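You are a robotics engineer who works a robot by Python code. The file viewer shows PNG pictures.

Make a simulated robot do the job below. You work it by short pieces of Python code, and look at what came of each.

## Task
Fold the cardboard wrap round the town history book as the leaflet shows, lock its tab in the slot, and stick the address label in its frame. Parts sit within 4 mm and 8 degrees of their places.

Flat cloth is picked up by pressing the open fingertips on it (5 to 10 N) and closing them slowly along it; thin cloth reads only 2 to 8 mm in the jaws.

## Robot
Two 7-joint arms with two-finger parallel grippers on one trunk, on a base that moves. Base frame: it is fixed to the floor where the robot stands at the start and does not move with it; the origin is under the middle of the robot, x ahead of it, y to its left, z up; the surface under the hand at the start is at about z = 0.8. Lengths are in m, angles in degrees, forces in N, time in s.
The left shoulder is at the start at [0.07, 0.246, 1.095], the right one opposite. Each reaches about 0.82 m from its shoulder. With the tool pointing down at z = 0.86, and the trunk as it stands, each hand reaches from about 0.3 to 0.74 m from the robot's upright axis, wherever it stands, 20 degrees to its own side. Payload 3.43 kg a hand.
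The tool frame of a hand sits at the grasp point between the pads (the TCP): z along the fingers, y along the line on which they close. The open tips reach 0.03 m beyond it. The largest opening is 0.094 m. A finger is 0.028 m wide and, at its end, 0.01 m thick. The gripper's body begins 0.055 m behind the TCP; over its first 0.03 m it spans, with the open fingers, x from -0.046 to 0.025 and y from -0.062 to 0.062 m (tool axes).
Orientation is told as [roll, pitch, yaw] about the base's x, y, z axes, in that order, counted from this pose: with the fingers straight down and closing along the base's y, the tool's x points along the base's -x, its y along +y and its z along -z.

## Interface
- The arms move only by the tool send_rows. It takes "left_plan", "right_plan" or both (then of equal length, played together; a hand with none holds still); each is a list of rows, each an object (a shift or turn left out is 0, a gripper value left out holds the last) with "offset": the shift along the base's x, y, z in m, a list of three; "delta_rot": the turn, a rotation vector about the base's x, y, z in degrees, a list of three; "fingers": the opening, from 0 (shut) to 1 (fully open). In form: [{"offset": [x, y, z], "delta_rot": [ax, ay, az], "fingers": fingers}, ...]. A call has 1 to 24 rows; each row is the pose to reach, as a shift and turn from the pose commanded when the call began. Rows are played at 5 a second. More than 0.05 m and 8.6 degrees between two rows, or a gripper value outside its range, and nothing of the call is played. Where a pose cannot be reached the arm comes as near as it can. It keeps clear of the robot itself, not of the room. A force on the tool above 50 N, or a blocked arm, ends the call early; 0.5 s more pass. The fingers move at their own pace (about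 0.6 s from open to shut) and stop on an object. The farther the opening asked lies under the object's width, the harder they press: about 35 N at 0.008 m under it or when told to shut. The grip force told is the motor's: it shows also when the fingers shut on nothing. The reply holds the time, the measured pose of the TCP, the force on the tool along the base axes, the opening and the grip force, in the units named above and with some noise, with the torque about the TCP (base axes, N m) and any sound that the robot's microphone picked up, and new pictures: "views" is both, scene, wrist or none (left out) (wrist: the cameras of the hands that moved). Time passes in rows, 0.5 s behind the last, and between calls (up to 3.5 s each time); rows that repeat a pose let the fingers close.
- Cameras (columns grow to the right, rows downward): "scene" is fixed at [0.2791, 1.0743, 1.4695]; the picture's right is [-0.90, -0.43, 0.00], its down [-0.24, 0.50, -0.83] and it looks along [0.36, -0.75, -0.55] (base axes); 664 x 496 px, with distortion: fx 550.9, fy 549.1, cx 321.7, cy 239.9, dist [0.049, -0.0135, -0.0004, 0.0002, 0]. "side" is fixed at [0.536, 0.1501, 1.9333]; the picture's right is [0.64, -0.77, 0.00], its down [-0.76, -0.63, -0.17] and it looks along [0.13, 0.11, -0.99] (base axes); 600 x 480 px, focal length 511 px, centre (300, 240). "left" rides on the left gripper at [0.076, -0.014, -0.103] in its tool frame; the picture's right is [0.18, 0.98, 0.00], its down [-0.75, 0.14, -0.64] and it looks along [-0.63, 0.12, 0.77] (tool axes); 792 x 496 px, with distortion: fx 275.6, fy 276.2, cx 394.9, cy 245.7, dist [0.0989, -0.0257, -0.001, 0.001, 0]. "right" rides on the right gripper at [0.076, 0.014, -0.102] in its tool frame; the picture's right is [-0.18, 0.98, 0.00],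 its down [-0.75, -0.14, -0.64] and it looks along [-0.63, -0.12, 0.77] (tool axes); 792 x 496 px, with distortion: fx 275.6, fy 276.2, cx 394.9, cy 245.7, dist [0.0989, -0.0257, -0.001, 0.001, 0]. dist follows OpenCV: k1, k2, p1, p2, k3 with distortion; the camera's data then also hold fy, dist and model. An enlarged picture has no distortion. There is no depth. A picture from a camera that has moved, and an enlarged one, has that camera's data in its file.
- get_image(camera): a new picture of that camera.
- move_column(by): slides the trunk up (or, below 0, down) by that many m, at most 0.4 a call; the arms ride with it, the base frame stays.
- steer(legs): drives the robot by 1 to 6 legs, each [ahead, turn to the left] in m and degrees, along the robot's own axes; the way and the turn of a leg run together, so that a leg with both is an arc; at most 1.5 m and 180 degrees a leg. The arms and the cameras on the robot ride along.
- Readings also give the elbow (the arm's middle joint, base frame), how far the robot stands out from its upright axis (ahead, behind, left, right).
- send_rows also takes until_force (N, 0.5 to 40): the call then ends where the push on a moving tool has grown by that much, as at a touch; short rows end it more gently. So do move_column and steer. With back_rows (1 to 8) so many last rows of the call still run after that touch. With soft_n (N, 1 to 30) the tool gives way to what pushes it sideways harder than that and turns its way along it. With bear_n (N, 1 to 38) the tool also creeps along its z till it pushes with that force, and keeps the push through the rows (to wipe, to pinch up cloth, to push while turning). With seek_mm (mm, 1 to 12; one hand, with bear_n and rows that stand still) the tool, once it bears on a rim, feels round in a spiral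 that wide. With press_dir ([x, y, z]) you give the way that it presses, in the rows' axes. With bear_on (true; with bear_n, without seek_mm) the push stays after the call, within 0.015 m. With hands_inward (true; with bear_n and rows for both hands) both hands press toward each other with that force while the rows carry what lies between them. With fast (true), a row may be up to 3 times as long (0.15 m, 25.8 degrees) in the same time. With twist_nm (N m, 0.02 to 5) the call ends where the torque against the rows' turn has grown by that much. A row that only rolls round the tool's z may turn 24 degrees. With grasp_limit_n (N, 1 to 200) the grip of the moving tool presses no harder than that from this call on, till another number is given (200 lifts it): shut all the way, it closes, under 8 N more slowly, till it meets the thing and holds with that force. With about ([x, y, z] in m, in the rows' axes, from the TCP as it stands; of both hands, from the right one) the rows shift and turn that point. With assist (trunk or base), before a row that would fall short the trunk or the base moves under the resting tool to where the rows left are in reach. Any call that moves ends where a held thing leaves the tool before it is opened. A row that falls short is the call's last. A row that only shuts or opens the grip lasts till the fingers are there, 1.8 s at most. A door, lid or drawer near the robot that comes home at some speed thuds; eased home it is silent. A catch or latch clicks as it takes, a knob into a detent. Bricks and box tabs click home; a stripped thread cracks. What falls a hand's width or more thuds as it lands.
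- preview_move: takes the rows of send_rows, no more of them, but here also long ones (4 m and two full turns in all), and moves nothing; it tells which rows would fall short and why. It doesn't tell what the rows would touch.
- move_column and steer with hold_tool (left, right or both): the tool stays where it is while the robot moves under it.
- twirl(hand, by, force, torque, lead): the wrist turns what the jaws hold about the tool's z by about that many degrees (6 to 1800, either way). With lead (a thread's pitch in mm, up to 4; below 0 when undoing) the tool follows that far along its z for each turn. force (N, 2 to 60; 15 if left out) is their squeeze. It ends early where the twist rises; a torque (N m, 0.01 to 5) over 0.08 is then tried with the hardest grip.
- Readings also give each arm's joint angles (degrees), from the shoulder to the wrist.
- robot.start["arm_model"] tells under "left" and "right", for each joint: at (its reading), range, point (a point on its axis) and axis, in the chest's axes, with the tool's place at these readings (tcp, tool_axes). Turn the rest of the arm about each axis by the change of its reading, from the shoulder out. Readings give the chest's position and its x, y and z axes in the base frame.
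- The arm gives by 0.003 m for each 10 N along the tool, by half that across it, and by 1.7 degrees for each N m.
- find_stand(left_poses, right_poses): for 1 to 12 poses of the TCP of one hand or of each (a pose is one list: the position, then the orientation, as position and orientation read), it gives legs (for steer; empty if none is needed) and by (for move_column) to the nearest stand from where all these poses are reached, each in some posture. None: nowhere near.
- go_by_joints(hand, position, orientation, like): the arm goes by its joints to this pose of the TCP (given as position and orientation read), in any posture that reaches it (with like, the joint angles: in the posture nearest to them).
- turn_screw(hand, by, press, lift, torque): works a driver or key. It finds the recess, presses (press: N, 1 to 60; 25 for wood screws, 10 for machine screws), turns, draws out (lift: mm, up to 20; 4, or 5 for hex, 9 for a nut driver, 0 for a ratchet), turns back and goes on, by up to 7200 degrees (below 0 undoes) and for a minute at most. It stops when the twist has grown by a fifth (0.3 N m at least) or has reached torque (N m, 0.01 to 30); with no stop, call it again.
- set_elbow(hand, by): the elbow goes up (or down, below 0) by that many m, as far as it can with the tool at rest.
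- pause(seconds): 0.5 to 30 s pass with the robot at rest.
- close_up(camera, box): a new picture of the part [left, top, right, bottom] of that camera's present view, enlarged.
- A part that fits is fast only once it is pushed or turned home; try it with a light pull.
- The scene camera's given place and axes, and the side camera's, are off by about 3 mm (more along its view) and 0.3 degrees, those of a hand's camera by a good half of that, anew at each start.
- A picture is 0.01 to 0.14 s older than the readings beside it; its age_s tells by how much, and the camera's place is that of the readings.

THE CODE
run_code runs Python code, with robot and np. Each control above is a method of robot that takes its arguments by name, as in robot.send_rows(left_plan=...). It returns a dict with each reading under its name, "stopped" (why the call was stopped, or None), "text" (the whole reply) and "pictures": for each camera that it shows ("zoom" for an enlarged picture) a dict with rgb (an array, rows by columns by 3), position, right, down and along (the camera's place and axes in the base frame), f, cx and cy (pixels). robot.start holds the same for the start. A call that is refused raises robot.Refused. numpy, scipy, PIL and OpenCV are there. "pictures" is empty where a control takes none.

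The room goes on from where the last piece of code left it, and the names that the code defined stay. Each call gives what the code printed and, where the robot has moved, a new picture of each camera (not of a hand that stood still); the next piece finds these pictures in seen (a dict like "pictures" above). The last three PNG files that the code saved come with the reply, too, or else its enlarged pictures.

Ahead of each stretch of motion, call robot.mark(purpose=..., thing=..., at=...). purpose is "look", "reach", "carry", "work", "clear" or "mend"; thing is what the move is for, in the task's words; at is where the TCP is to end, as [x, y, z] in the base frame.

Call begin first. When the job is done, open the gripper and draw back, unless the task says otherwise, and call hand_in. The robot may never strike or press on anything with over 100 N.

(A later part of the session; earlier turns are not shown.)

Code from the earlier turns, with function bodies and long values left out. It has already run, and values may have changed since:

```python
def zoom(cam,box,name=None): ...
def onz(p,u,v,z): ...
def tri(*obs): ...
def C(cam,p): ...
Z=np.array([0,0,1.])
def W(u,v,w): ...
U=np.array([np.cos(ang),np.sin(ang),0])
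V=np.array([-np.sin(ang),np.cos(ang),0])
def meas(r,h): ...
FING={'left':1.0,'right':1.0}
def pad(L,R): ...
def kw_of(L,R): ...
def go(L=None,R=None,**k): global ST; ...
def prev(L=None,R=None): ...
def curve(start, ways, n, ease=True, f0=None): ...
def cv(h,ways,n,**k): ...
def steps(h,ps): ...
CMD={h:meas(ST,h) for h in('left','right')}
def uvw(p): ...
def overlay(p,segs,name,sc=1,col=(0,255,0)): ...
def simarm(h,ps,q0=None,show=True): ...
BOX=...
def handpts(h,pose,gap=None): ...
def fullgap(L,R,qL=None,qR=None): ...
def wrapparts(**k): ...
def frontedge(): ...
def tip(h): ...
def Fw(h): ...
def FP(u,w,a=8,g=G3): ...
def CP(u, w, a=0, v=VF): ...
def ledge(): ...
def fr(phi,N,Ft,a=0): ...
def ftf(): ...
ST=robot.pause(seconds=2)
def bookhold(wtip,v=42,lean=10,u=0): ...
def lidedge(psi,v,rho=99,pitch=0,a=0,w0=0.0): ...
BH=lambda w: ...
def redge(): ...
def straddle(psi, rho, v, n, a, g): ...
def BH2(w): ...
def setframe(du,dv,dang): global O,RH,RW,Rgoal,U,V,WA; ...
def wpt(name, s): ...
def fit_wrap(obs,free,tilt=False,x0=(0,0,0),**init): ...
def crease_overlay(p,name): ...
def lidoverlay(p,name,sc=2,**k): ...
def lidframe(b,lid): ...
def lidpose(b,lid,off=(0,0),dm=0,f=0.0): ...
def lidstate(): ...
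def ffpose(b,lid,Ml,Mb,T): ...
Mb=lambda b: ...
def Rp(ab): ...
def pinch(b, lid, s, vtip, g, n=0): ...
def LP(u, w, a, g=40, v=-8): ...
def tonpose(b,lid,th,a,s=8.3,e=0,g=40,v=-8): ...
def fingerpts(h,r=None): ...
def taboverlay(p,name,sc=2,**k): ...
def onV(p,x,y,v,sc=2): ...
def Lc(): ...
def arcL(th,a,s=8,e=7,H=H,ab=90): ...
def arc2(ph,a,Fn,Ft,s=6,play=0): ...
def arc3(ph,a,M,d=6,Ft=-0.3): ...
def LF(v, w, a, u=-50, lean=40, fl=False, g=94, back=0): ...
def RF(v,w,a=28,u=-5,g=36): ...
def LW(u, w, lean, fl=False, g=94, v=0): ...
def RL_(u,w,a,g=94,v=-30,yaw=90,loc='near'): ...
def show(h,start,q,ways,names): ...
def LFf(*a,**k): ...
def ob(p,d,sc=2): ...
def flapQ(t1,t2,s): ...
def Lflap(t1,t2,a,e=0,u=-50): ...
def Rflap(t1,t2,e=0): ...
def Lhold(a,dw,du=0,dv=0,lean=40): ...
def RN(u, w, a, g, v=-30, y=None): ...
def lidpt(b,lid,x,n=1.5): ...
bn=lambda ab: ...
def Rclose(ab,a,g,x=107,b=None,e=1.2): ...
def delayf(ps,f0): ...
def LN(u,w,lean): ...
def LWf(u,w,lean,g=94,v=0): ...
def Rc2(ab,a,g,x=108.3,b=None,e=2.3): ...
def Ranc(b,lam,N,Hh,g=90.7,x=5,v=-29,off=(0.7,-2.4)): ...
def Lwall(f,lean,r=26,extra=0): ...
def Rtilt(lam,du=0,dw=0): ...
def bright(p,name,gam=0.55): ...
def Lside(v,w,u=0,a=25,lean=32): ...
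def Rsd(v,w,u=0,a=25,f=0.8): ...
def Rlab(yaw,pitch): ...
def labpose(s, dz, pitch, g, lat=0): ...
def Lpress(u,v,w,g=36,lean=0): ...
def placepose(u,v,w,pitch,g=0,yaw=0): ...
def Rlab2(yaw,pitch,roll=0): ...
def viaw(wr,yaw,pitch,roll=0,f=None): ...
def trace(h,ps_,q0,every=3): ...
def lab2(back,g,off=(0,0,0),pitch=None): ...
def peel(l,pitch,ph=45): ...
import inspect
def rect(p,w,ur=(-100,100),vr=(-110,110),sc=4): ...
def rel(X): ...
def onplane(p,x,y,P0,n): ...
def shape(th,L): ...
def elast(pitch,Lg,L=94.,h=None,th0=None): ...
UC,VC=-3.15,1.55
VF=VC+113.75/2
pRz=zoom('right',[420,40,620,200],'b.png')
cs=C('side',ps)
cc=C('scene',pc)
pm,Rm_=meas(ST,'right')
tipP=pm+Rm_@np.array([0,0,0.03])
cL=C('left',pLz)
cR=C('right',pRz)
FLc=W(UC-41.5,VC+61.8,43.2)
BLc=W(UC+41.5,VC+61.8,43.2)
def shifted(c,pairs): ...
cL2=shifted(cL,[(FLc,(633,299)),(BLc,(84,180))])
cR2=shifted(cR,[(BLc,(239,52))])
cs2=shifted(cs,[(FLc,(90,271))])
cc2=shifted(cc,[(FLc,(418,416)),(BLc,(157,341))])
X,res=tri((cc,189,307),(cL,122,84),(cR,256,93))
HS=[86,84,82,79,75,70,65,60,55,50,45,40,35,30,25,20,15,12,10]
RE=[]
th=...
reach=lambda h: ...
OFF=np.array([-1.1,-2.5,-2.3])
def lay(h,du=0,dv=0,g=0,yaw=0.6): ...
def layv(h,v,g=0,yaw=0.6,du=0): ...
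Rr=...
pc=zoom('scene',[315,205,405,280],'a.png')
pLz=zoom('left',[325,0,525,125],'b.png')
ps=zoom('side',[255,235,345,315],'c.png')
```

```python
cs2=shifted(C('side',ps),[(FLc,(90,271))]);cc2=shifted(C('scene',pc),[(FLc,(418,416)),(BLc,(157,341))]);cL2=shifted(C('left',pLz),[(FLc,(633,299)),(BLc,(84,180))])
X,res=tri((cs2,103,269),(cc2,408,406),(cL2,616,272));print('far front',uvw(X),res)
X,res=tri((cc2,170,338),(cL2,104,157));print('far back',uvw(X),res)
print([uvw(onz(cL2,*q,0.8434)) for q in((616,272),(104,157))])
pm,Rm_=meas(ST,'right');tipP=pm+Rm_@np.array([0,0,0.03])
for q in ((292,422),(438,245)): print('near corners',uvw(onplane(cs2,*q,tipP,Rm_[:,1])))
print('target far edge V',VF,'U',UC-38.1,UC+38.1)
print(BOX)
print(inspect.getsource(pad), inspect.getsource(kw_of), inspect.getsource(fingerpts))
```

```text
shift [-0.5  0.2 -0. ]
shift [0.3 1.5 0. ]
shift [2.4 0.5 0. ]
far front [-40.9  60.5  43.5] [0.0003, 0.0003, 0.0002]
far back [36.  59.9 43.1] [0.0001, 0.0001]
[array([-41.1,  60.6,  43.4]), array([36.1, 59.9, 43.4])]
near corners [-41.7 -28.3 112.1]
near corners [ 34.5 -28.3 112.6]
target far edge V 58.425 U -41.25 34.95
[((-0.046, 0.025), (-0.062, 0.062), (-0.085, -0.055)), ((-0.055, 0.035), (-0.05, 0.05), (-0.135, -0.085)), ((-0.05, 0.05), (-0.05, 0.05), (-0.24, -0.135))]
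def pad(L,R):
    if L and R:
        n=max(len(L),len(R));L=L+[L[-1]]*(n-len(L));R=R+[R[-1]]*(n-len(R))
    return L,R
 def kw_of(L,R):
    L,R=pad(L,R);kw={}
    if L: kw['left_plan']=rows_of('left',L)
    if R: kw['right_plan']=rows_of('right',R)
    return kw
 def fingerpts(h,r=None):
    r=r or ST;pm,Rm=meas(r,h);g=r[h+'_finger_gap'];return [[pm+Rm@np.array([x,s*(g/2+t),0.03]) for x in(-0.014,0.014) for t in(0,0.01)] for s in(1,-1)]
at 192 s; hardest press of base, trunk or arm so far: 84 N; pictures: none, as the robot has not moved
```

```python
t0=uvw(CMD['right'][0]+CMD['right'][1]@np.array([0,0,0.03]));print(t0)
def lay2(h,extra,g=0):
    return placepose(t0[0]+0.2,t0[1]-(reach(h)-reach(61.2))-extra,t0[2]-(61.2-h),30,g=g,yaw=0.6)
hs=[57,52,46,40,34,28,23,18.5,15,13.2]
Rr=[lay2(h,0.9*(i+1)/len(hs)) for i,h in enumerate(hs)]
Ll=cv('left',[Lpress(-1,75,85),Lpress(-1.5,42,49.5)],10)
print(steps('right',Rr),steps('left',Ll));fullgap(Ll,Rr);fullgap([Lpress(-1.5,42,42)],[Rr[-1]])
for a,b in zip(Ll,Rr): print(uvw(a[0]+a[1]@np.array([0,0,0.03])),uvw(b[0]+b[1]@np.array([0,0,0.03])))
hp=handpts('right',Rr[-1]);q=uvw(hp);print('lowest right over lid',q[q[:,1]>-97][:,2].min(),'lowest at all',q[:,2].min())
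```

```text
[ -0.8 -13.7 105.5]
(np.float64(0.0069), np.float64(0.0)) (np.float64(0.0109), np.float64(0.0))
left chest 0.051 err 0.0002 [112.  11.  57.  83.  95.  78. -48.] elbow [0.45 0.52 1.19] wrist [0.6  0.25 1.07]
right chest 0.08 err 0.0001 [  57.   43.  115.   87.  -37.  -73. -142.] elbow [ 0.31 -0.17  0.98] wrist [ 0.61 -0.01  0.97]
gap [76, 70, 65, 60, 55, 50, 44, 37, 32, 29]
left chest 0.051 err 0.0 [111.  11.  56.  83.  95.  78. -48.] elbow [0.45 0.52 1.19] wrist [0.6  0.25 1.06]
right chest 0.08 err 0.0 [  57.   43.  115.   87.  -37.  -73. -142.] elbow [ 0.31 -0.17  0.98] wrist [ 0.61 -0.01  0.97]
gap [24]
[ -0.2 108.7 102.9] [ -0.6 -17.  101.3]
[-0.5 98.6 98.7] [ -0.6 -20.3  96.3]
[-0.7 89.  93.9] [ -0.6 -23.7  90.3]
[-0.9 80.1 88.5] [ -0.6 -26.4  84.3]
[-1.1 71.7 82.6] [ -0.6 -28.5  78.3]
[-1.2 63.8 75.8] [ -0.6 -30.3  72.3]
[-1.3 56.3 68.2] [ -0.6 -32.   67.3]
[-1.4 49.4 59.9] [ -0.6 -33.3  62.8]
[-1.5 44.5 53.2] [ -0.6 -34.2  59.3]
[-1.5 42.  49.5] [ -0.6 -34.7  57.5]
lowest right over lid 48.8 lowest at all 46.3
at 192 s; hardest press of base, trunk or arm so far: 84 N; pictures: none, as the robot has not moved
```

```python
robot.mark(purpose='carry',thing='address label',at=[float(x) for x in Rr[-1][0]])
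r=go(Ll,Rr)
print(tip('right'),Fw('right'),tip('left'),Fw('left'))
pc=zoom('scene',[315,205,405,280],'a.png')
pLz=zoom('left',[280,0,540,200],'b.png')
pRz=zoom('right',[340,50,580,260],'c.png')
```

```text
t 194.3 stopped None
left [0.6032 0.2528 0.8807] [0.0, 0.1, 89.4] err mm [-0.9  0.3  1.2] deg 0.3 F [0.1, -0.6, 0.1] M [-0.01, 0.0, 0.04] gap 0.036 0.0 q [112.2, 11.8, 57.1, 83.7, 94.6, 78.8, -48.1]
right [0.6048 0.1488 0.8709] [-60.1, 0.0, -179.7] err mm [ 0.2 -1.  -1.6] deg 0.1 F [-0.4, 0.3, -0.9] M [-0.01, 0.04, 0.05] gap 0.0003 35.3 q [57.3, 43.7, 114.3, 86.3, -36.6, -72.6, -143.2]
  > left joints allow a turn about the tool's z of: [120.0, -220.0]
  > right joints allow a turn about the tool's z of: [360.0, -40.0]
  > hardest press of base, trunk or arm so far: 84 N
  > stops so far: 1
[ -0.5 -35.7  55.9] [-0.4  0.3 -0.9] [-2.4 42.3 50.7] [ 0.1 -0.6  0.1]
at 194 s; hardest press of base, trunk or arm so far: 84 N; pictures: scene, right, left, side, a.png, b.png, c.png
```

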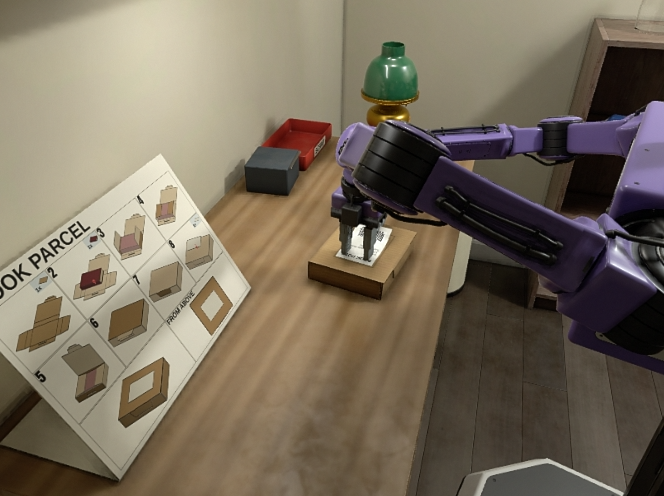

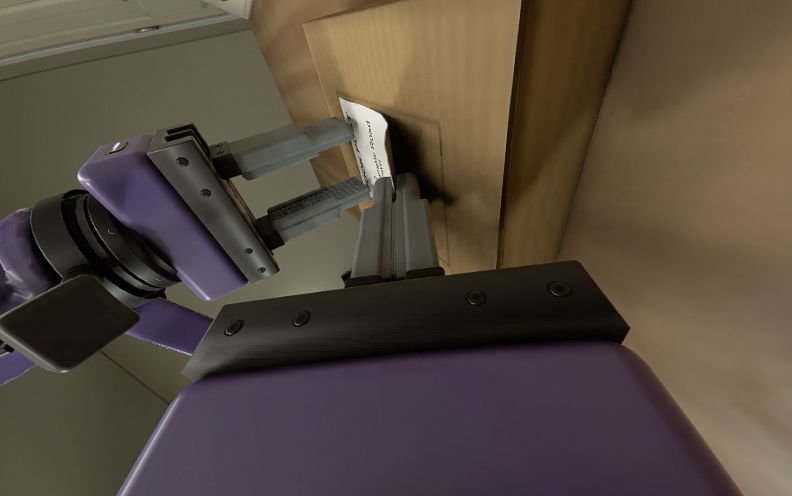

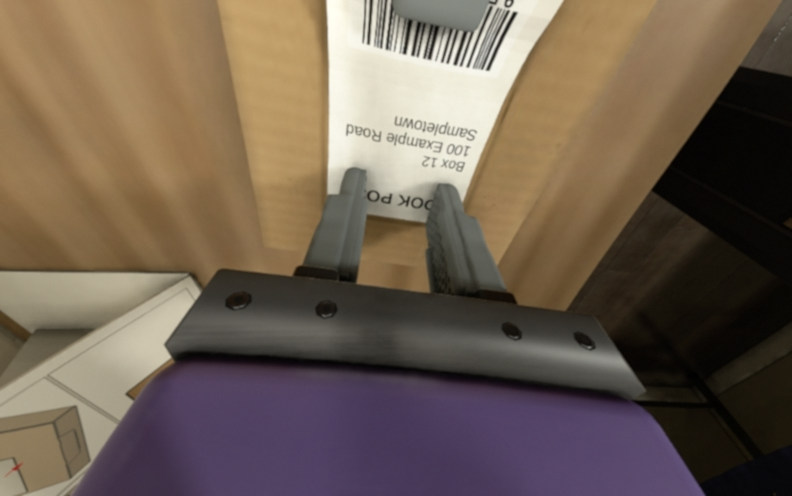

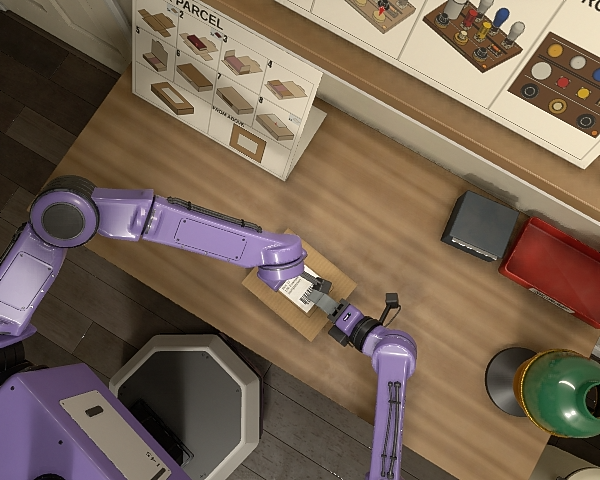

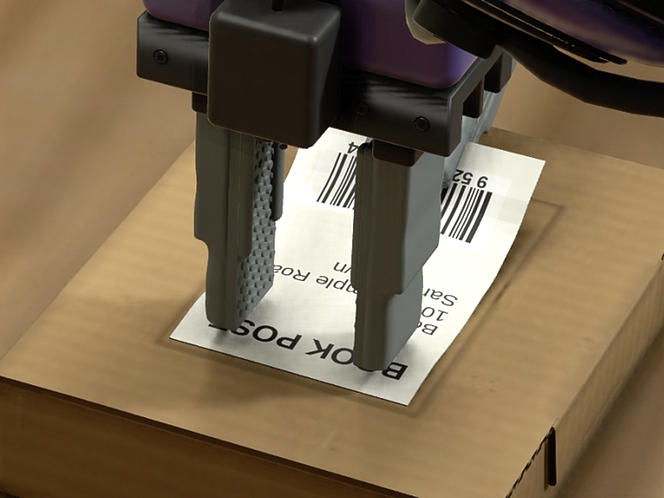

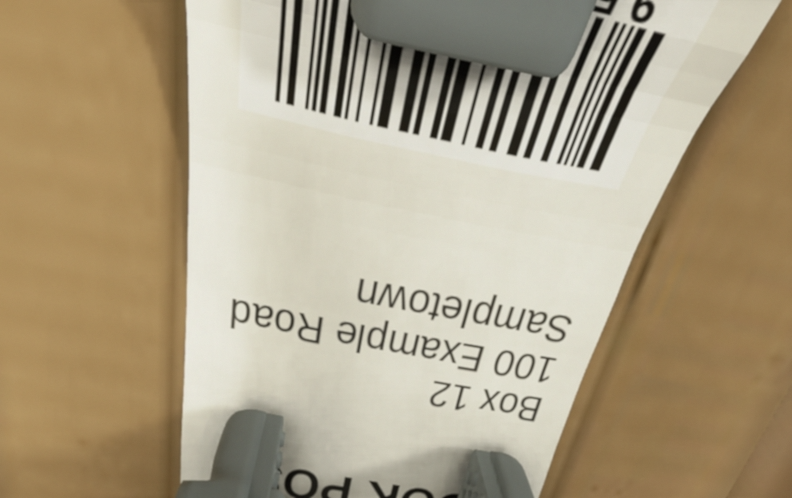

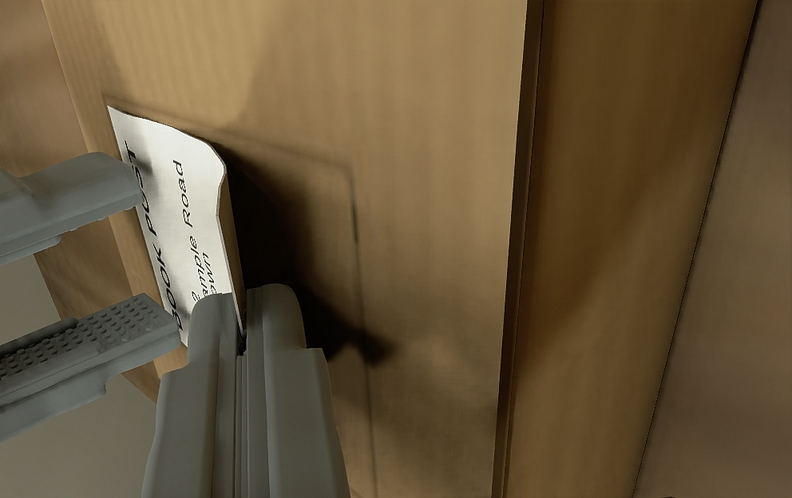

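```python
cc2=shifted(C('scene',pc),[(FLc,(418,416)),(BLc,(157,341))])
img=pc['rgb'].astype(float);bl=img[...,2]
pts=[]
for y in range(400,165,-10):
    row=bl[y,400:560];idx=np.where(row>165)[0]
    if len(idx):
        i=idx.max();x=400+i+(row[i]-150)/max(row[i]-row[i+1],1) if row[i+1]<150 else 400+i+1
        pts.append(uvw(onplane(cc2,x,y,W(-41.1,0,0),U))[1:].tolist())
print(pts)
cR=C('right',pRz)
pz=zoom('right',[360,85,420,145],'a.png')
pz2=zoom('scene',[360,225,400,272],'b.png')
```

```text
shift [0.3 1.5 0. ]
[[60.7, 45.8], [55.8, 46.2], [50.7, 46.5], [45.3, 46.6], [39.5, 46.5], [33.0, 45.9], [26.7, 45.5], [20.8, 45.4], [14.8, 45.3], [9.8, 45.9], [4.6, 46.2], [-1.1, 46.4], [-6.4, 46.8], [-10.8, 47.8], [-14.9, 49.0], [-19.0, 50.2], [-23.0, 51.4], [-26.3, 53.2], [-29.4, 55.0], [-32.2, 57.0], [-35.1, 59.0], [-38.5, 60.7], [-41.9, 62.4], [-44.8, 64.4]]
at 194 s; hardest press of base, trunk or arm so far: 84 N; pictures: a.png, b.png
```

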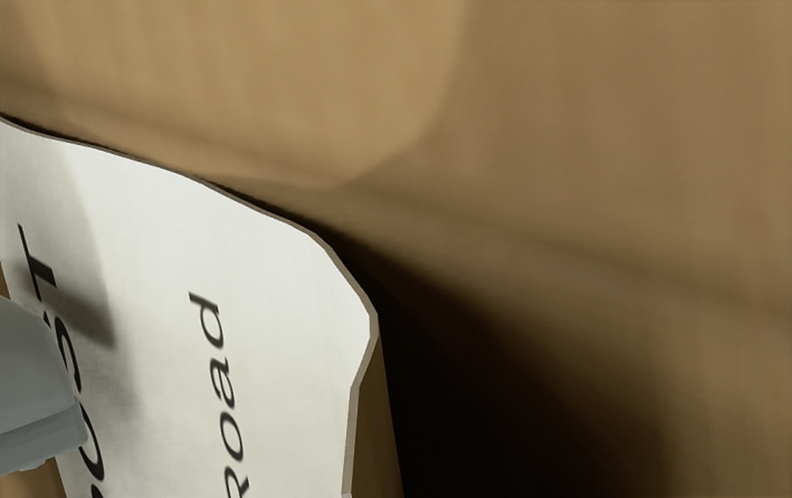

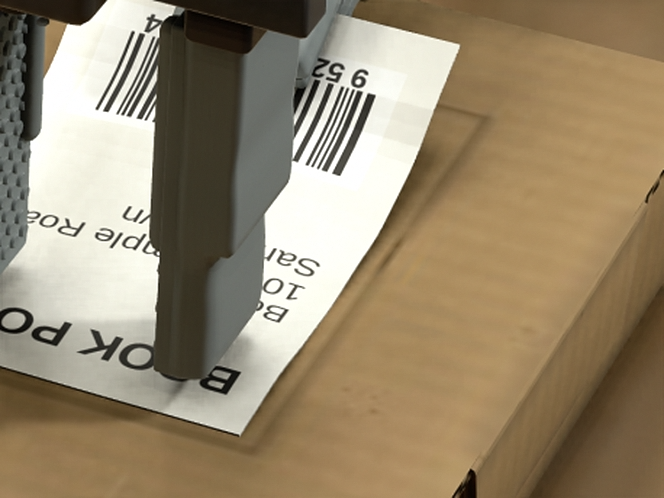

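```python
Ll=[Lpress(-1.8,42,w) for w in (46.5,44,42.5,41.2,40,39,38)]
robot.mark(purpose='work',thing='address label',at=[float(x) for x in Ll[-3][0]])
r=go(Ll,None,until_force=7)
print(tip('right'),Fw('right'),tip('left'),Fw('left'))
print(r['text'])
pc=zoom('scene',[315,205,405,280],'a.png')
```

```text
t 196.0 stopped stopped in row 6 (left hand): the force on the tool changed by as much as was asked; the commanded pose now lies on the row's line, as far along as the tool got
left [0.6019 0.2524 0.8742] [0.0, 0.2, 89.4] err mm [0. 0. 0.] deg 0.0 F [-0.8, 0.6, 1.0] M [-0.01, -0.01, 0.01] gap 0.036 0.0 q [111.5, 11.8, 57.0, 83.8, 94.2, 78.1, -47.6]
right [0.6048 0.149  0.871 ] [-60.1, -0.1, -179.7] err mm [ 0.2 -0.8 -1.5] deg 0.2 F [-1.2, 0.2, -0.5] M [0.01, 0.01, -0.04] gap 0.0003 34.6 q [57.4, 43.7, 114.2, 86.4, -36.6, -72.5, -143.1]
  > left joints allow a turn about the tool's z of: [120.0, -220.0]
  > hardest press of base, trunk or arm so far: 84 N
  > stops so far: 1
  > stopped in row 6 (left hand): the force on the tool changed by as much as was asked; the commanded pose now lies on the row's line, as far along as the tool got
[ -0.5 -35.5  56. ] [-1.2  0.2 -0.5] [-3.7 41.8 44.2] [-0.8  0.6  1. ]
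t: 196.0
left_position: [0.6019, 0.2524, 0.8742]
left_orientation: [0.0, 0.2, 89.4]
left_ft_force: [-0.8, 0.6, 1.0]
left_moment: [-0.01, -0.01, 0.01]
left_finger_gap: 0.036
left_gripper_force: 0.0
left_joint angles: [111.5, 11.8, 57.0, 83.8, 94.2, 78.1, -47.6]
left_elbow: [0.4469, 0.5237, 1.1817]
right_position: [0.6048, 0.149, 0.871]
right_orientation: [-60.1, -0.1, -179.7]
right_ft_force: [-1.2, 0.2, -0.5]
right_moment: [0.01, 0.01, -0.04]
right_finger_gap: 0.0003
right_gripper_force: 34.6
right_joint angles: [57.4, 43.7, 114.2, 86.4, -36.6, -72.5, -143.1]
right_elbow: [0.3101, -0.1734, 0.9843]
left joints allow a turn about the tool's z of: [120.0, -220.0]
trunk travel left (down, up): [-0.676, 0.164]
robot x, y, heading: [0.0748, 0.2734, -5.0]
stands out: [0.647, 0.272, 0.356, 0.504]
chest position: [0.0795, 0.2736, 1.094]
chest axes: [[0.9961, -0.0879, -0.0001], [0.0879, 0.9961, 0.0], [0.0002, 0.0, 1.0]]
hardest press of base, trunk or arm so far: 84 N
stops so far: 1
stopped in row 6 (left hand): the force on the tool changed by as much as was asked; the commanded pose now lies on the row's line, as far along as the tool got
at 196 s; hardest press of base, trunk or arm so far: 84 N; pictures: scene, left, side, a.png
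```

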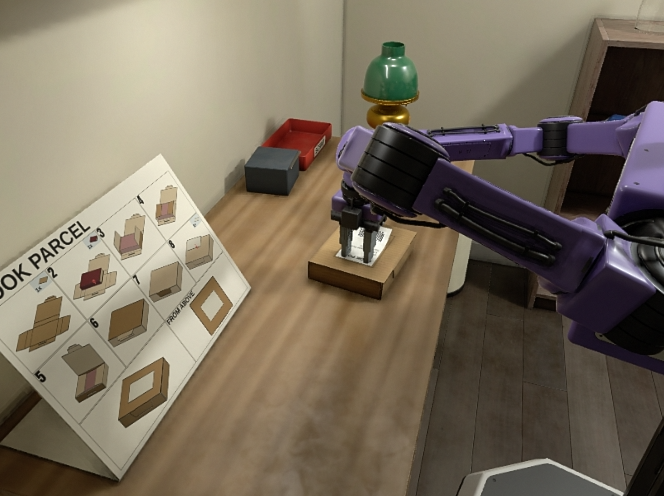

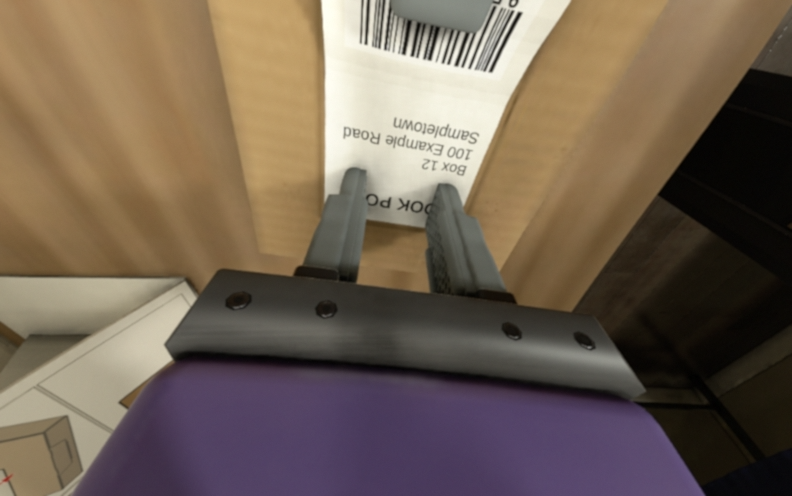

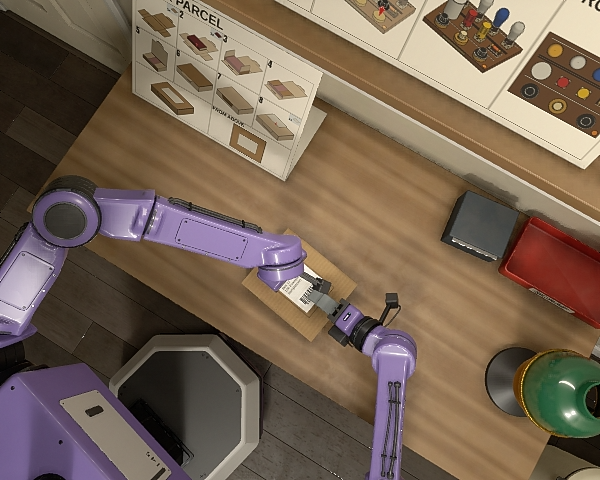

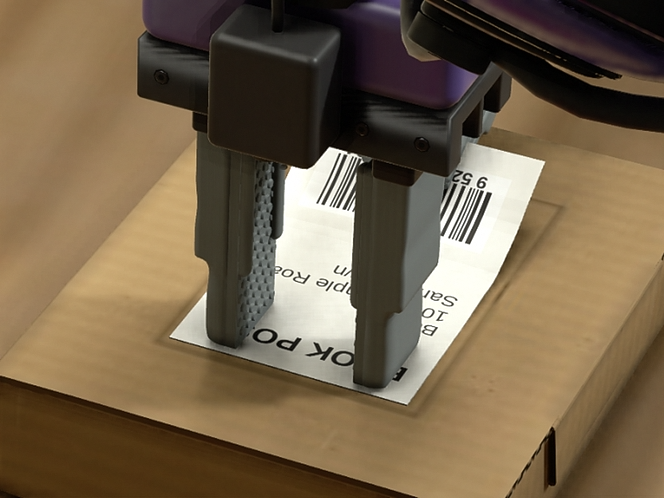

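```python
def sh(h,du=0,dv=0,dw=0,g=None,base=None):
    b=base or CMD[h];return (b[0]+(du*U+dv*V+dw*Z)/1000,b[1],None if g is None else g/94)
Ll=[sh('left',dw=-1.5),sh('left',dw=-3)]
Rr=[sh('right'),sh('right',dw=1),sh('right',dw=2.5,g=4),sh('right',dw=2.5,g=8),sh('right',dv=-2,dw=2.8,g=8),sh('right',dv=-7,dw=3.5,g=8),sh('right',dv=-13,dw=4.5,g=8),sh('right',dv=-20,dw=5.5,g=8),sh('right',dv=-27,dw=6.5,g=8),sh('right',dv=-32,dw=7.5,g=8)]
robot.mark(purpose='clear',thing='address label',at=[float(x) for x in Rr[-1][0]])
r=go(Ll,Rr)
print(tip('right'),Fw('right'),tip('left'),Fw('left'))
pc=zoom('scene',[315,205,405,280],'a.png')
pRz=zoom('right',[320,50,560,260],'c.png')
```

```text
t 199.0 stopped None
left [0.6019 0.2521 0.8739] [-0.1, 0.2, 89.4] err mm [ 0.  -0.3  2.7] deg 0.1 F [0.1, 1.2, 6.2] M [0.03, 0.01, -0.01] gap 0.0359 0.0 q [111.4, 11.7, 56.9, 83.6, 94.2, 78.1, -47.6]
right [0.6046 0.1167 0.8774] [-60.1, -0.2, -179.7] err mm [ 0.2 -1.1 -2.6] deg 0.2 F [0.1, 0.4, 0.2] M [0.02, -0.02, -0.03] gap 0.008 0.1 q [57.9, 47.2, 114.8, 85.9, -32.4, -76.1, -144.3]
  > left joints allow a turn about the tool's z of: [120.0, -220.0]
  > right joints allow a turn about the tool's z of: [360.0, -40.0]
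  > hardest press of base, trunk or arm so far: 84 N
  > stops so far: 1
[ -0.5 -67.8  62.4] [0.1 0.4 0.2] [-3.7 41.5 43.9] [0.1 1.2 6.2]
at 199 s; hardest press of base, trunk or arm so far: 84 N; pictures: scene, right, side, a.png, c.png
```

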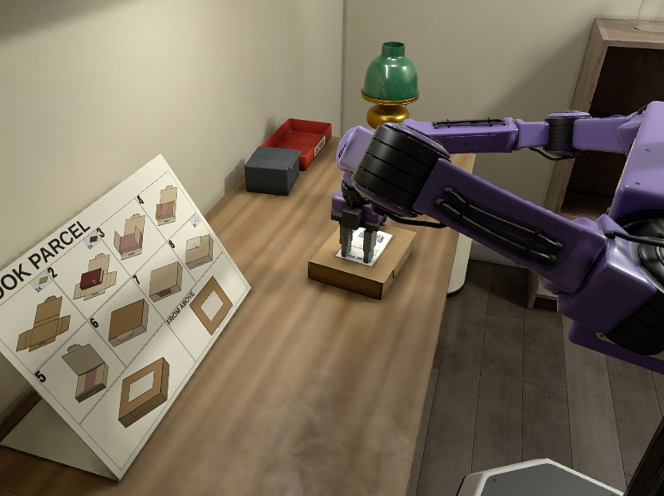

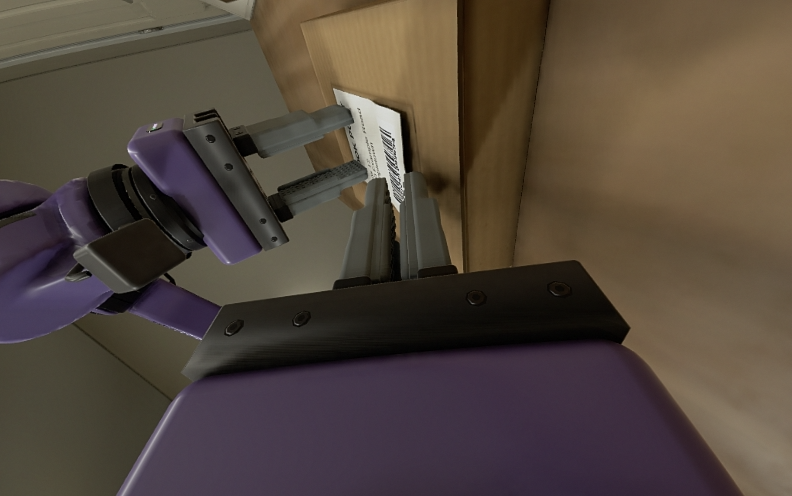

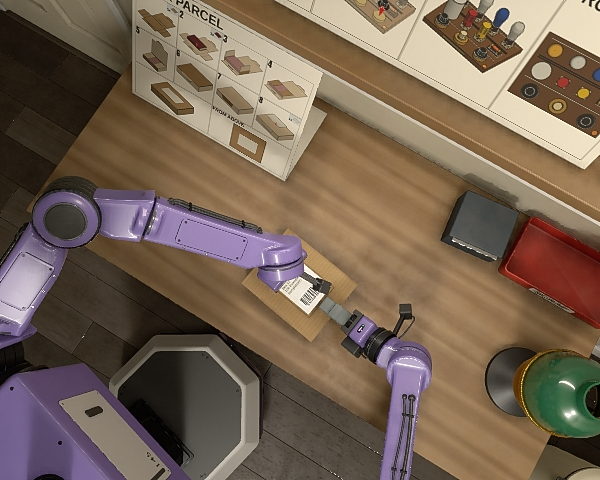

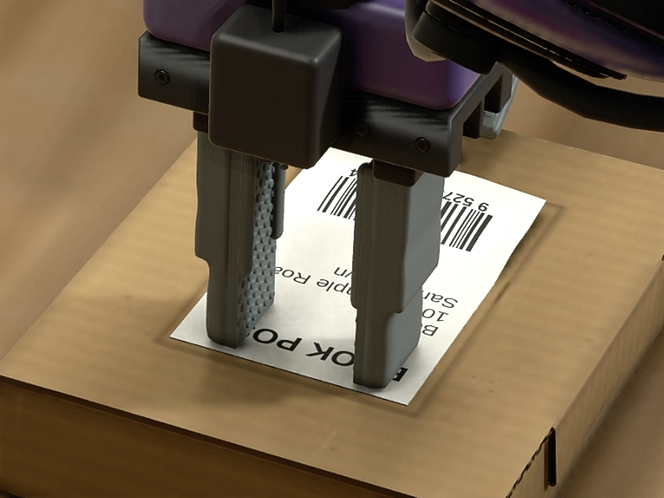

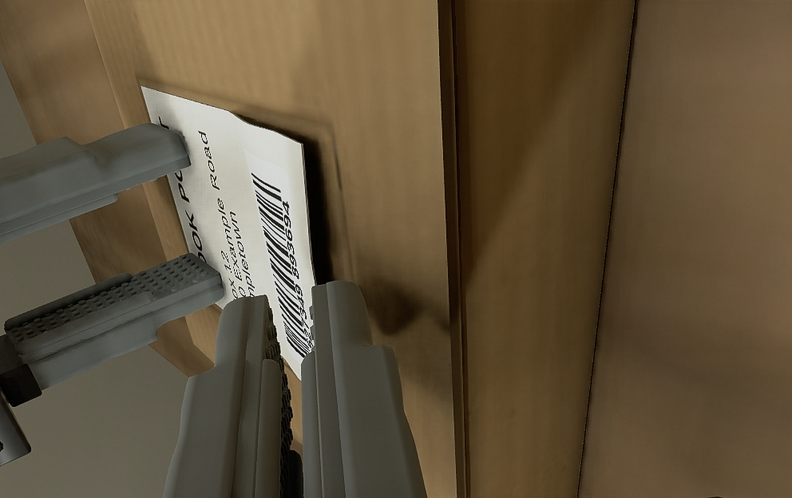

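```python
tl=uvw(CMD['left'][0]+CMD['left'][1]@np.array([0,0,0.03]));print(tl)
base=CMD['left']
def Ld(v,w,g=36): return sh('left',du=0.5,dv=v-tl[1],dw=w-tl[2],g=g,base=base)
WP=39.3
def dab(v0,v1,top=51,g=36):
    return [Ld(v0,46.5,g),Ld(v0+(v1-v0)*.25,top,g),Ld(v0+(v1-v0)*.85,top,g),Ld(v1,top-4,g),Ld(v1,42.5,g),Ld(v1,WP,g),Ld(v1,WP,g),Ld(v1,WP,g)]
L1=[sh('left',dw=WP-tl[2])]*3+dab(tl[1],20)+dab(20,-2)
L2=dab(-2,-23,52)+dab(-23,-41.5,53)
Rend=placepose(-60,-215,150,38,g=94,yaw=-22)
R1=cv('right',[placepose(-8,-115,85,30,g=30,yaw=-2),Rend],10)
print(steps('right',R1),steps('left',L1))
qL,qR=fullgap(L1,R1);fullgap(L2,[R1[-1]],qL,qR)
trace('right',R1,ST['right_joint angles'])
prev(L1,R1)
prev([L2[-1]],None)
```

```text
[-3.7 41.8 41.2]
(np.float64(0.022), np.float64(3.4)) (np.float64(0.0132), np.float64(0.0))
left chest 0.041 err 0.0001 [109.   4.  58.  76.  95.  79. -47.] elbow [0.45 0.48 1.18] wrist [0.6  0.21 1.06]
right chest 0.084 err 0.0002 [  59.   84.  120.  113.  -33.  -67. -129.] elbow [ 0.16 -0.27  1.08] wrist [ 0.48 -0.16  1.09]
gap [65, 69, 74, 80, 82, 77, 83, 96, 106, 111, 111, 111, 106, 94, 90, 90, 90, 90, 90]
left chest 0.03 err 0.0001 [107.  -3.  59.  67.  96.  82. -49.] elbow [0.45 0.45 1.16] wrist [0.6  0.17 1.06]
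right chest 0.085 err 0.0002 [  59.   84.  120.  113.  -33.  -67. -129.] elbow [ 0.16 -0.27  1.08] wrist [ 0.48 -0.16  1.09]
gap [90, 86, 74, 71, 71, 71, 71, 71, 71, 67, 56, 54, 54, 54, 54, 54]
   max step [0. 5. 1. 4. 2. 2. 2.] min|J6| 67.0 chest 0.084 err 0.0002 end [  59.   84.  120.  113.  -33.  -67. -129.] elbow [ 0.16 -0.27  1.08]
every row is in reach
every row is in reach
at 199 s; hardest press of base, trunk or arm so far: 84 N; pictures: scene, side
```

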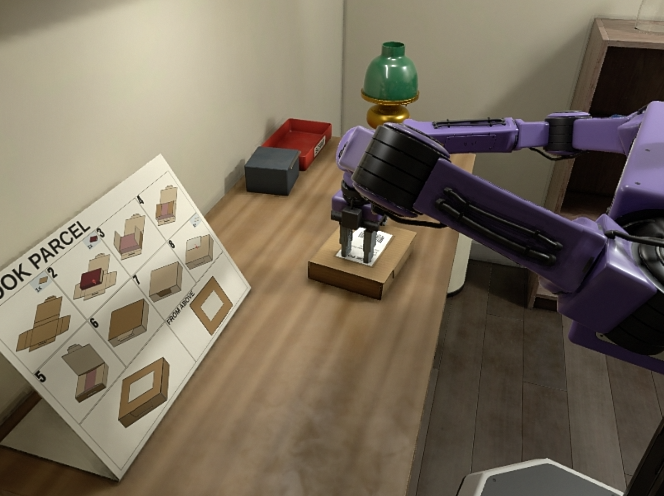

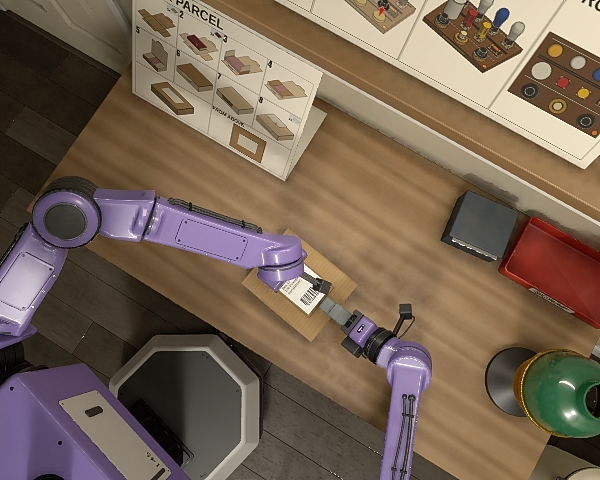

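```python
s0=seen['scene']
print(onz(s0,530,305,0.0),onz(s0,660,322,0.0),onz(s0,452,292,0.03))
```

```text
[ 0.265 -0.847  0.   ] [-0.1965 -0.9603  0.    ] [ 0.5632 -0.7539  0.03  ]
at 199 s; hardest press of base, trunk or arm so far: 84 N; pictures: none, as the robot has not moved
```

```python
robot.mark(purpose='work',thing='address label',at=[float(x) for x in L1[-1][0]])
r=go(L1,R1)
print(tip('right'),Fw('right'),tip('left'),Fw('left'))
pc=zoom('scene',[315,205,405,280],'a.png')
pRz=zoom('right',[320,30,560,240],'c.png')
```

```text
t 202.9 stopped None
left [0.6033 0.2083 0.8736] [-0.1, 0.1, 89.4] err mm [ 1.2 -0.3  4.3] deg 0.1 F [0.2, 0.7, 10.4] M [0.11, 0.01, -0.04] gap 0.0359 0.0 q [108.8, 4.0, 58.8, 75.4, 94.7, 80.3, -47.8]
right [ 0.5339 -0.025   0.9674] [-52.0, -0.1, 157.7] err mm [-1.1  1.  -1.1] deg 0.1 F [-0.2, 0.7, -0.6] M [0.0, 0.0, 0.0] gap 0.0941 0.0 q [60.4, 84.0, 119.0, 112.3, -32.7, -66.8, -129.5]
  > left joints allow a turn about the tool's z of: [120.0, -220.0]
  > right joints allow a turn about the tool's z of: [300.0, -40.0]
  > hardest press of base, trunk or arm so far: 84 N
  > stops so far: 1
[ -61.1 -214.   148.9] [-0.2  0.7 -0.6] [-2.  -2.2 43.6] [ 0.2  0.7 10.4]
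at 203 s; hardest press of base, trunk or arm so far: 84 N; pictures: scene, right, left, side, a.png, c.png
```

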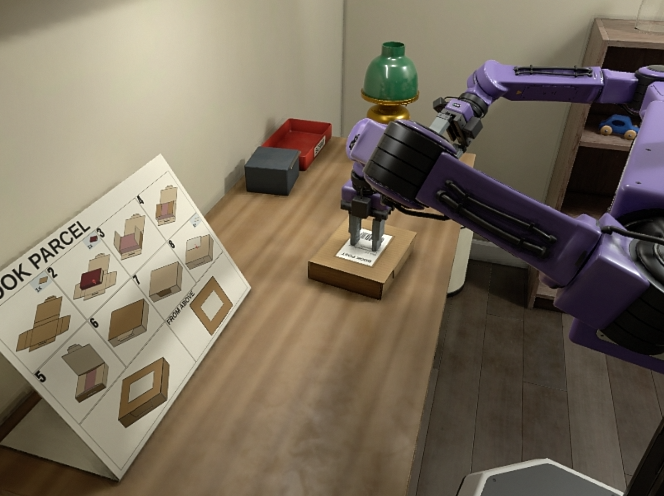

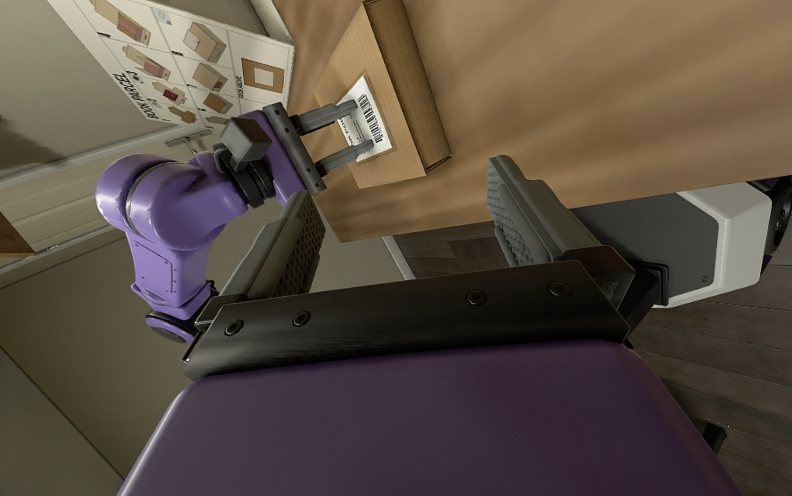

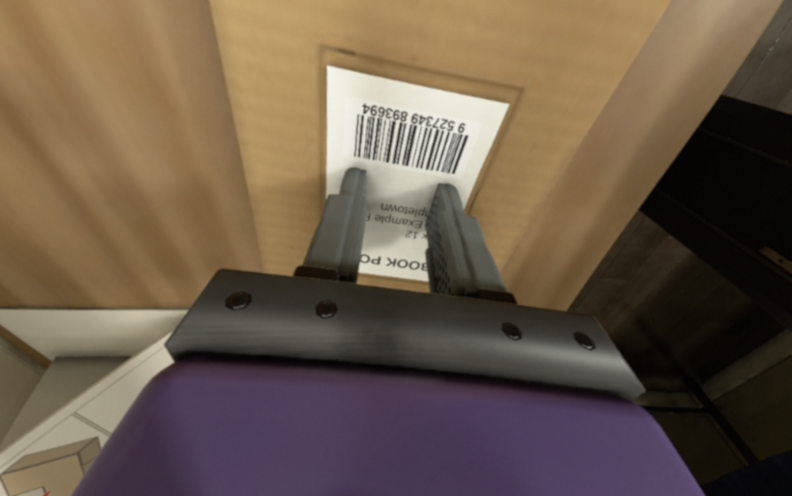

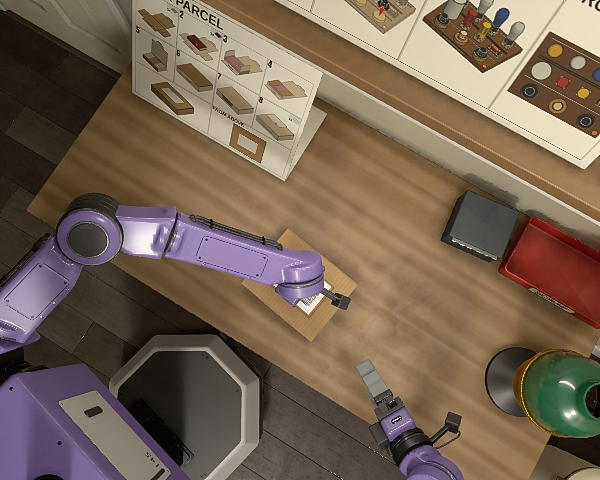

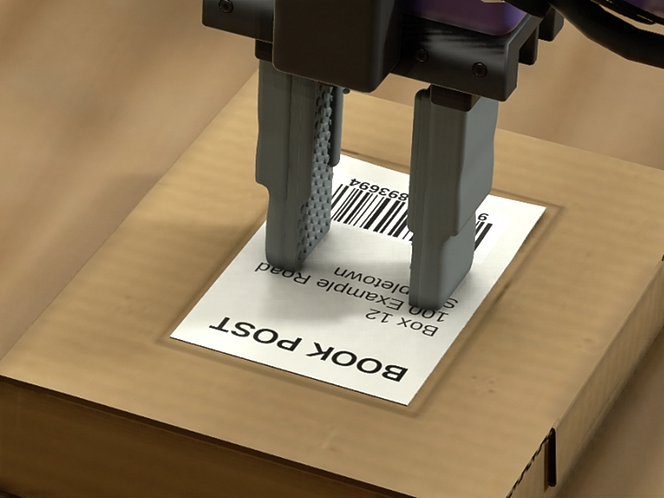

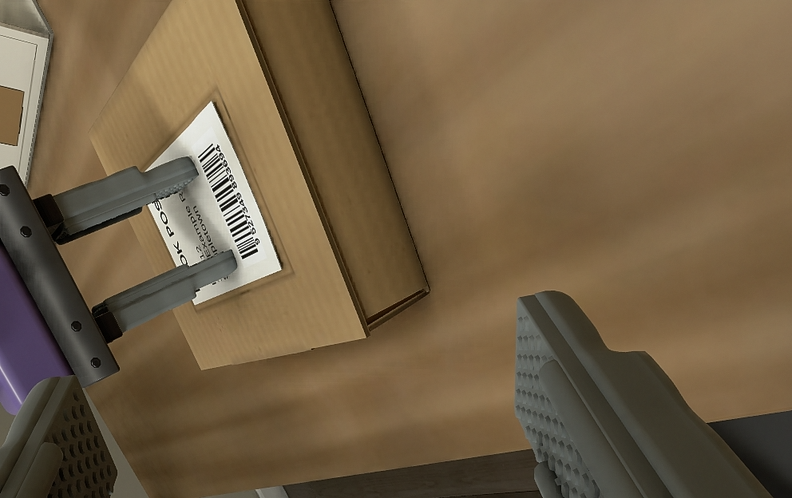

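```python
def Ld(v,w,g=36): return sh('left',du=-0.5,dv=v-tl[1],dw=w-tl[2],g=g,base=base)
L2=dab(-2,-23,51)+dab(-23,-41.5,51)
robot.mark(purpose='work',thing='address label',at=[float(x) for x in L2[-1][0]])
r=go(L2,None)
print(tip('left'),Fw('left'))
pc=zoom('scene',[325,215,405,275],'a.png')
pLz=zoom('left',[290,110,540,290],'b.png')
pRz=zoom('right',[325,65,415,175],'c.png')
```

```text
t 206.2 stopped None
left [0.602  0.1708 0.8749] [-0.1, 0.2, 89.5] err mm [1.1 1.7 5.6] deg 0.1 F [-0.6, 0.8, 9.3] M [0.11, -0.02, -0.04] gap 0.036 0.1 q [106.6, -2.8, 60.0, 67.5, 95.0, 82.6, -48.6]
right [ 0.5339 -0.0251  0.9674] [-52.0, -0.1, 157.7] err mm [-1.1  0.9 -1.1] deg 0.1 F [1.2, 0.3, 0.0] M [0.0, 0.0, -0.02] gap 0.0941 0.0 q [60.4, 84.0, 119.0, 112.3, -32.7, -66.9, -129.5]
  > left joints allow a turn about the tool's z of: [120.0, -220.0]
  > hardest press of base, trunk or arm so far: 84 N
  > stops so far: 1
[ -3.  -39.8  44.9] [-0.6  0.8  9.3]
at 206 s; hardest press of base, trunk or arm so far: 84 N; pictures: scene, left, side, a.png, b.png, c.png
```

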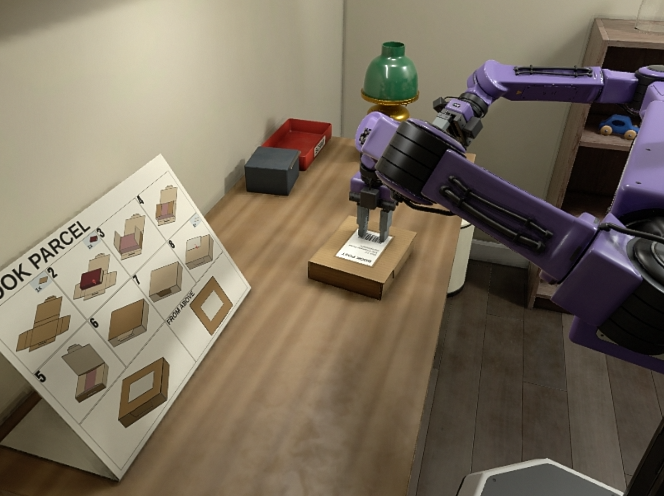

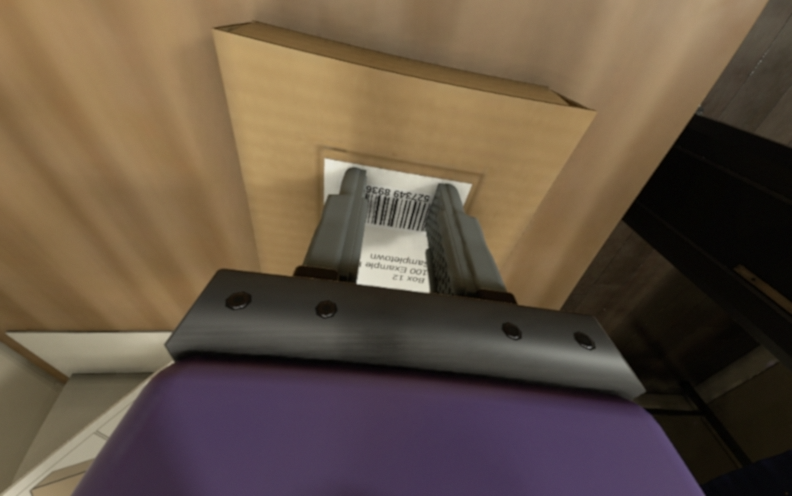

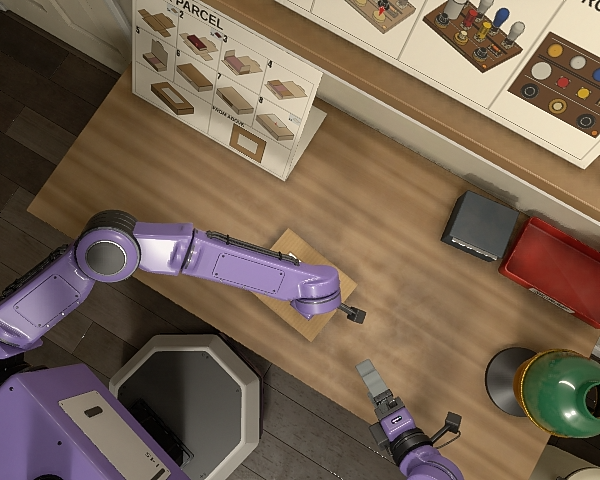

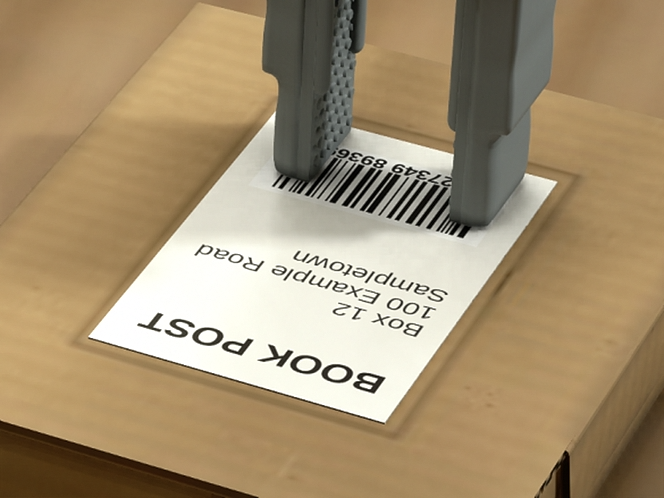

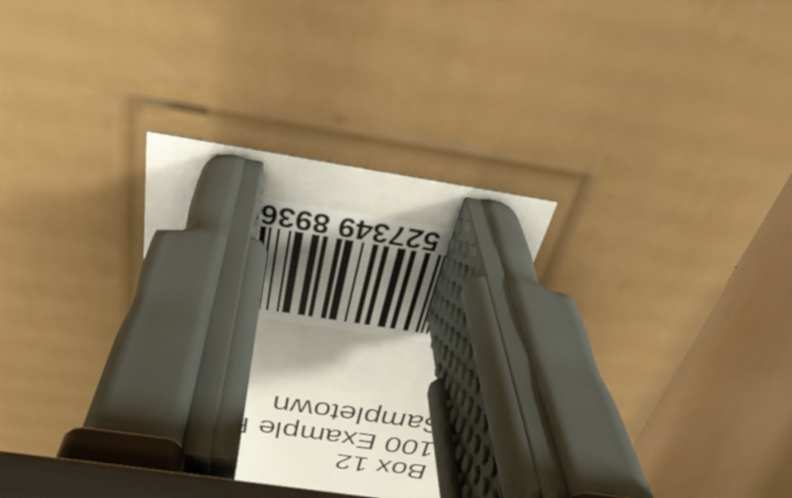

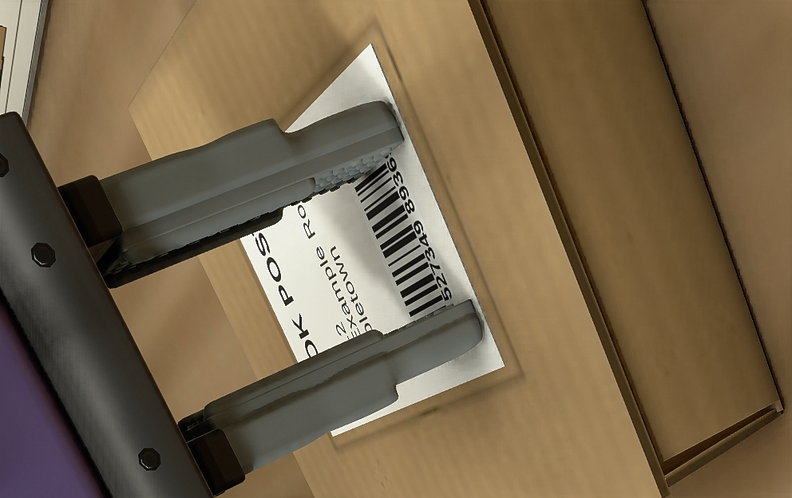

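```python
def Ld(v,w,g=36): return sh('left',du=-0.3,dv=v-tl[1],dw=w-tl[2],g=g,base=base)
def dab2(v0,v1,g=3):
    return [Ld(v0,47,g),Ld(v0+(v1-v0)*.25,51,g),Ld(v0+(v1-v0)*.85,51,g),Ld(v1,47,g),Ld(v1,42,g),Ld(v1,WP,g),Ld(v1,WP,g)]
L3=[Ld(-41.5,47,36),Ld(-41.5,52,36),Ld(-41,53,20),Ld(-40,52,3),Ld(-39,47,3),Ld(-39,42,3),Ld(-39,WP,3),Ld(-39,WP,3)]+dab2(-39,-11)+dab2(-11,19)
print(len(L3),steps('left',L3))
robot.mark(purpose='work',thing='address label',at=[float(x) for x in L3[-1][0]])
r=go(L3,None);print(tip('left'),Fw('left'))
L4=dab2(19,48)+[Ld(48,WP,3)]
robot.mark(purpose='work',thing='address label',at=[float(x) for x in L4[-1][0]])
r=go(L4,None);print(tip('left'),Fw('left'))
pc=zoom('scene',[300,205,425,305],'a.png')
Lend=Lpress(-45,235,165,94)
L5=[Ld(48,47,3),Ld(51,60,3)]
L5+=curve(L5[-1][:2],[Lpress(-12,95,110,40),Lend],9,f0=3/94)
print(steps('left',L5));simarm('left',L5);prev(L5,None)
print(Lend[0])
```

```text
22 (np.float64(0.018), np.float64(0.0))
t 210.7 stopped None
left [0.6026 0.2298 0.8735] [-0.1, 0.2, 89.4] err mm [1.1 0.2 4.2] deg 0.1 F [-0.1, 0.1, 7.2] M [0.04, 0.0, -0.02] gap 0.004 0.0 q [110.3, 7.7, 57.7, 79.8, 94.8, 78.9, -47.3]
right [ 0.5339 -0.0251  0.9677] [-52.0, -0.1, 157.7] err mm [-1.1  0.9 -0.8] deg 0.1 F [-0.2, 0.6, 0.0] M [0.0, 0.04, -0.01] gap 0.0941 0.0 q [60.6, 84.0, 119.1, 112.3, -32.6, -67.0, -129.3]
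  > left joints allow a turn about the tool's z of: [120.0, -220.0]
  > hardest press of base, trunk or arm so far: 84 N
  > stops so far: 1
[-2.8 19.2 43.5] [-0.1  0.1  7.2]
t 212.4 stopped None
left [0.6011 0.2589 0.8741] [-0.1, 0.1, 89.4] err mm [-0.5  0.3  4.8] deg 0.1 F [-1.5, 1.7, 10.6] M [0.0, 0.0, -0.03] gap 0.0038 0.0 q [111.6, 12.7, 56.8, 84.6, 93.8, 78.0, -47.6]
right [ 0.5337 -0.0248  0.9675] [-52.0, -0.1, 157.7] err mm [-1.3  1.2 -1. ] deg 0.1 F [-0.5, -0.1, 0.6] M [-0.04, 0.02, -0.02] gap 0.0941 0.0 q [60.5, 84.0, 119.1, 112.3, -32.6, -67.0, -129.4]
  > left joints allow a turn about the tool's z of: [120.0, -220.0]
  > hardest press of base, trunk or arm so far: 84 N
  > stops so far: 1
[-4.5 48.3 44.1] [-1.5  1.7 10.6]
(np.float64(0.0298), np.float64(0.1))
left chest 0.053 err 0.0 [138.  47.  48. 110.  91.  92. -64.] elbow [0.34 0.69 1.24] wrist [0.56 0.45 1.18]
every row is in reach
[0.5619 0.4458 0.995 ]
at 212 s; hardest press of base, trunk or arm so far: 84 N; pictures: scene, left, side, a.png
```

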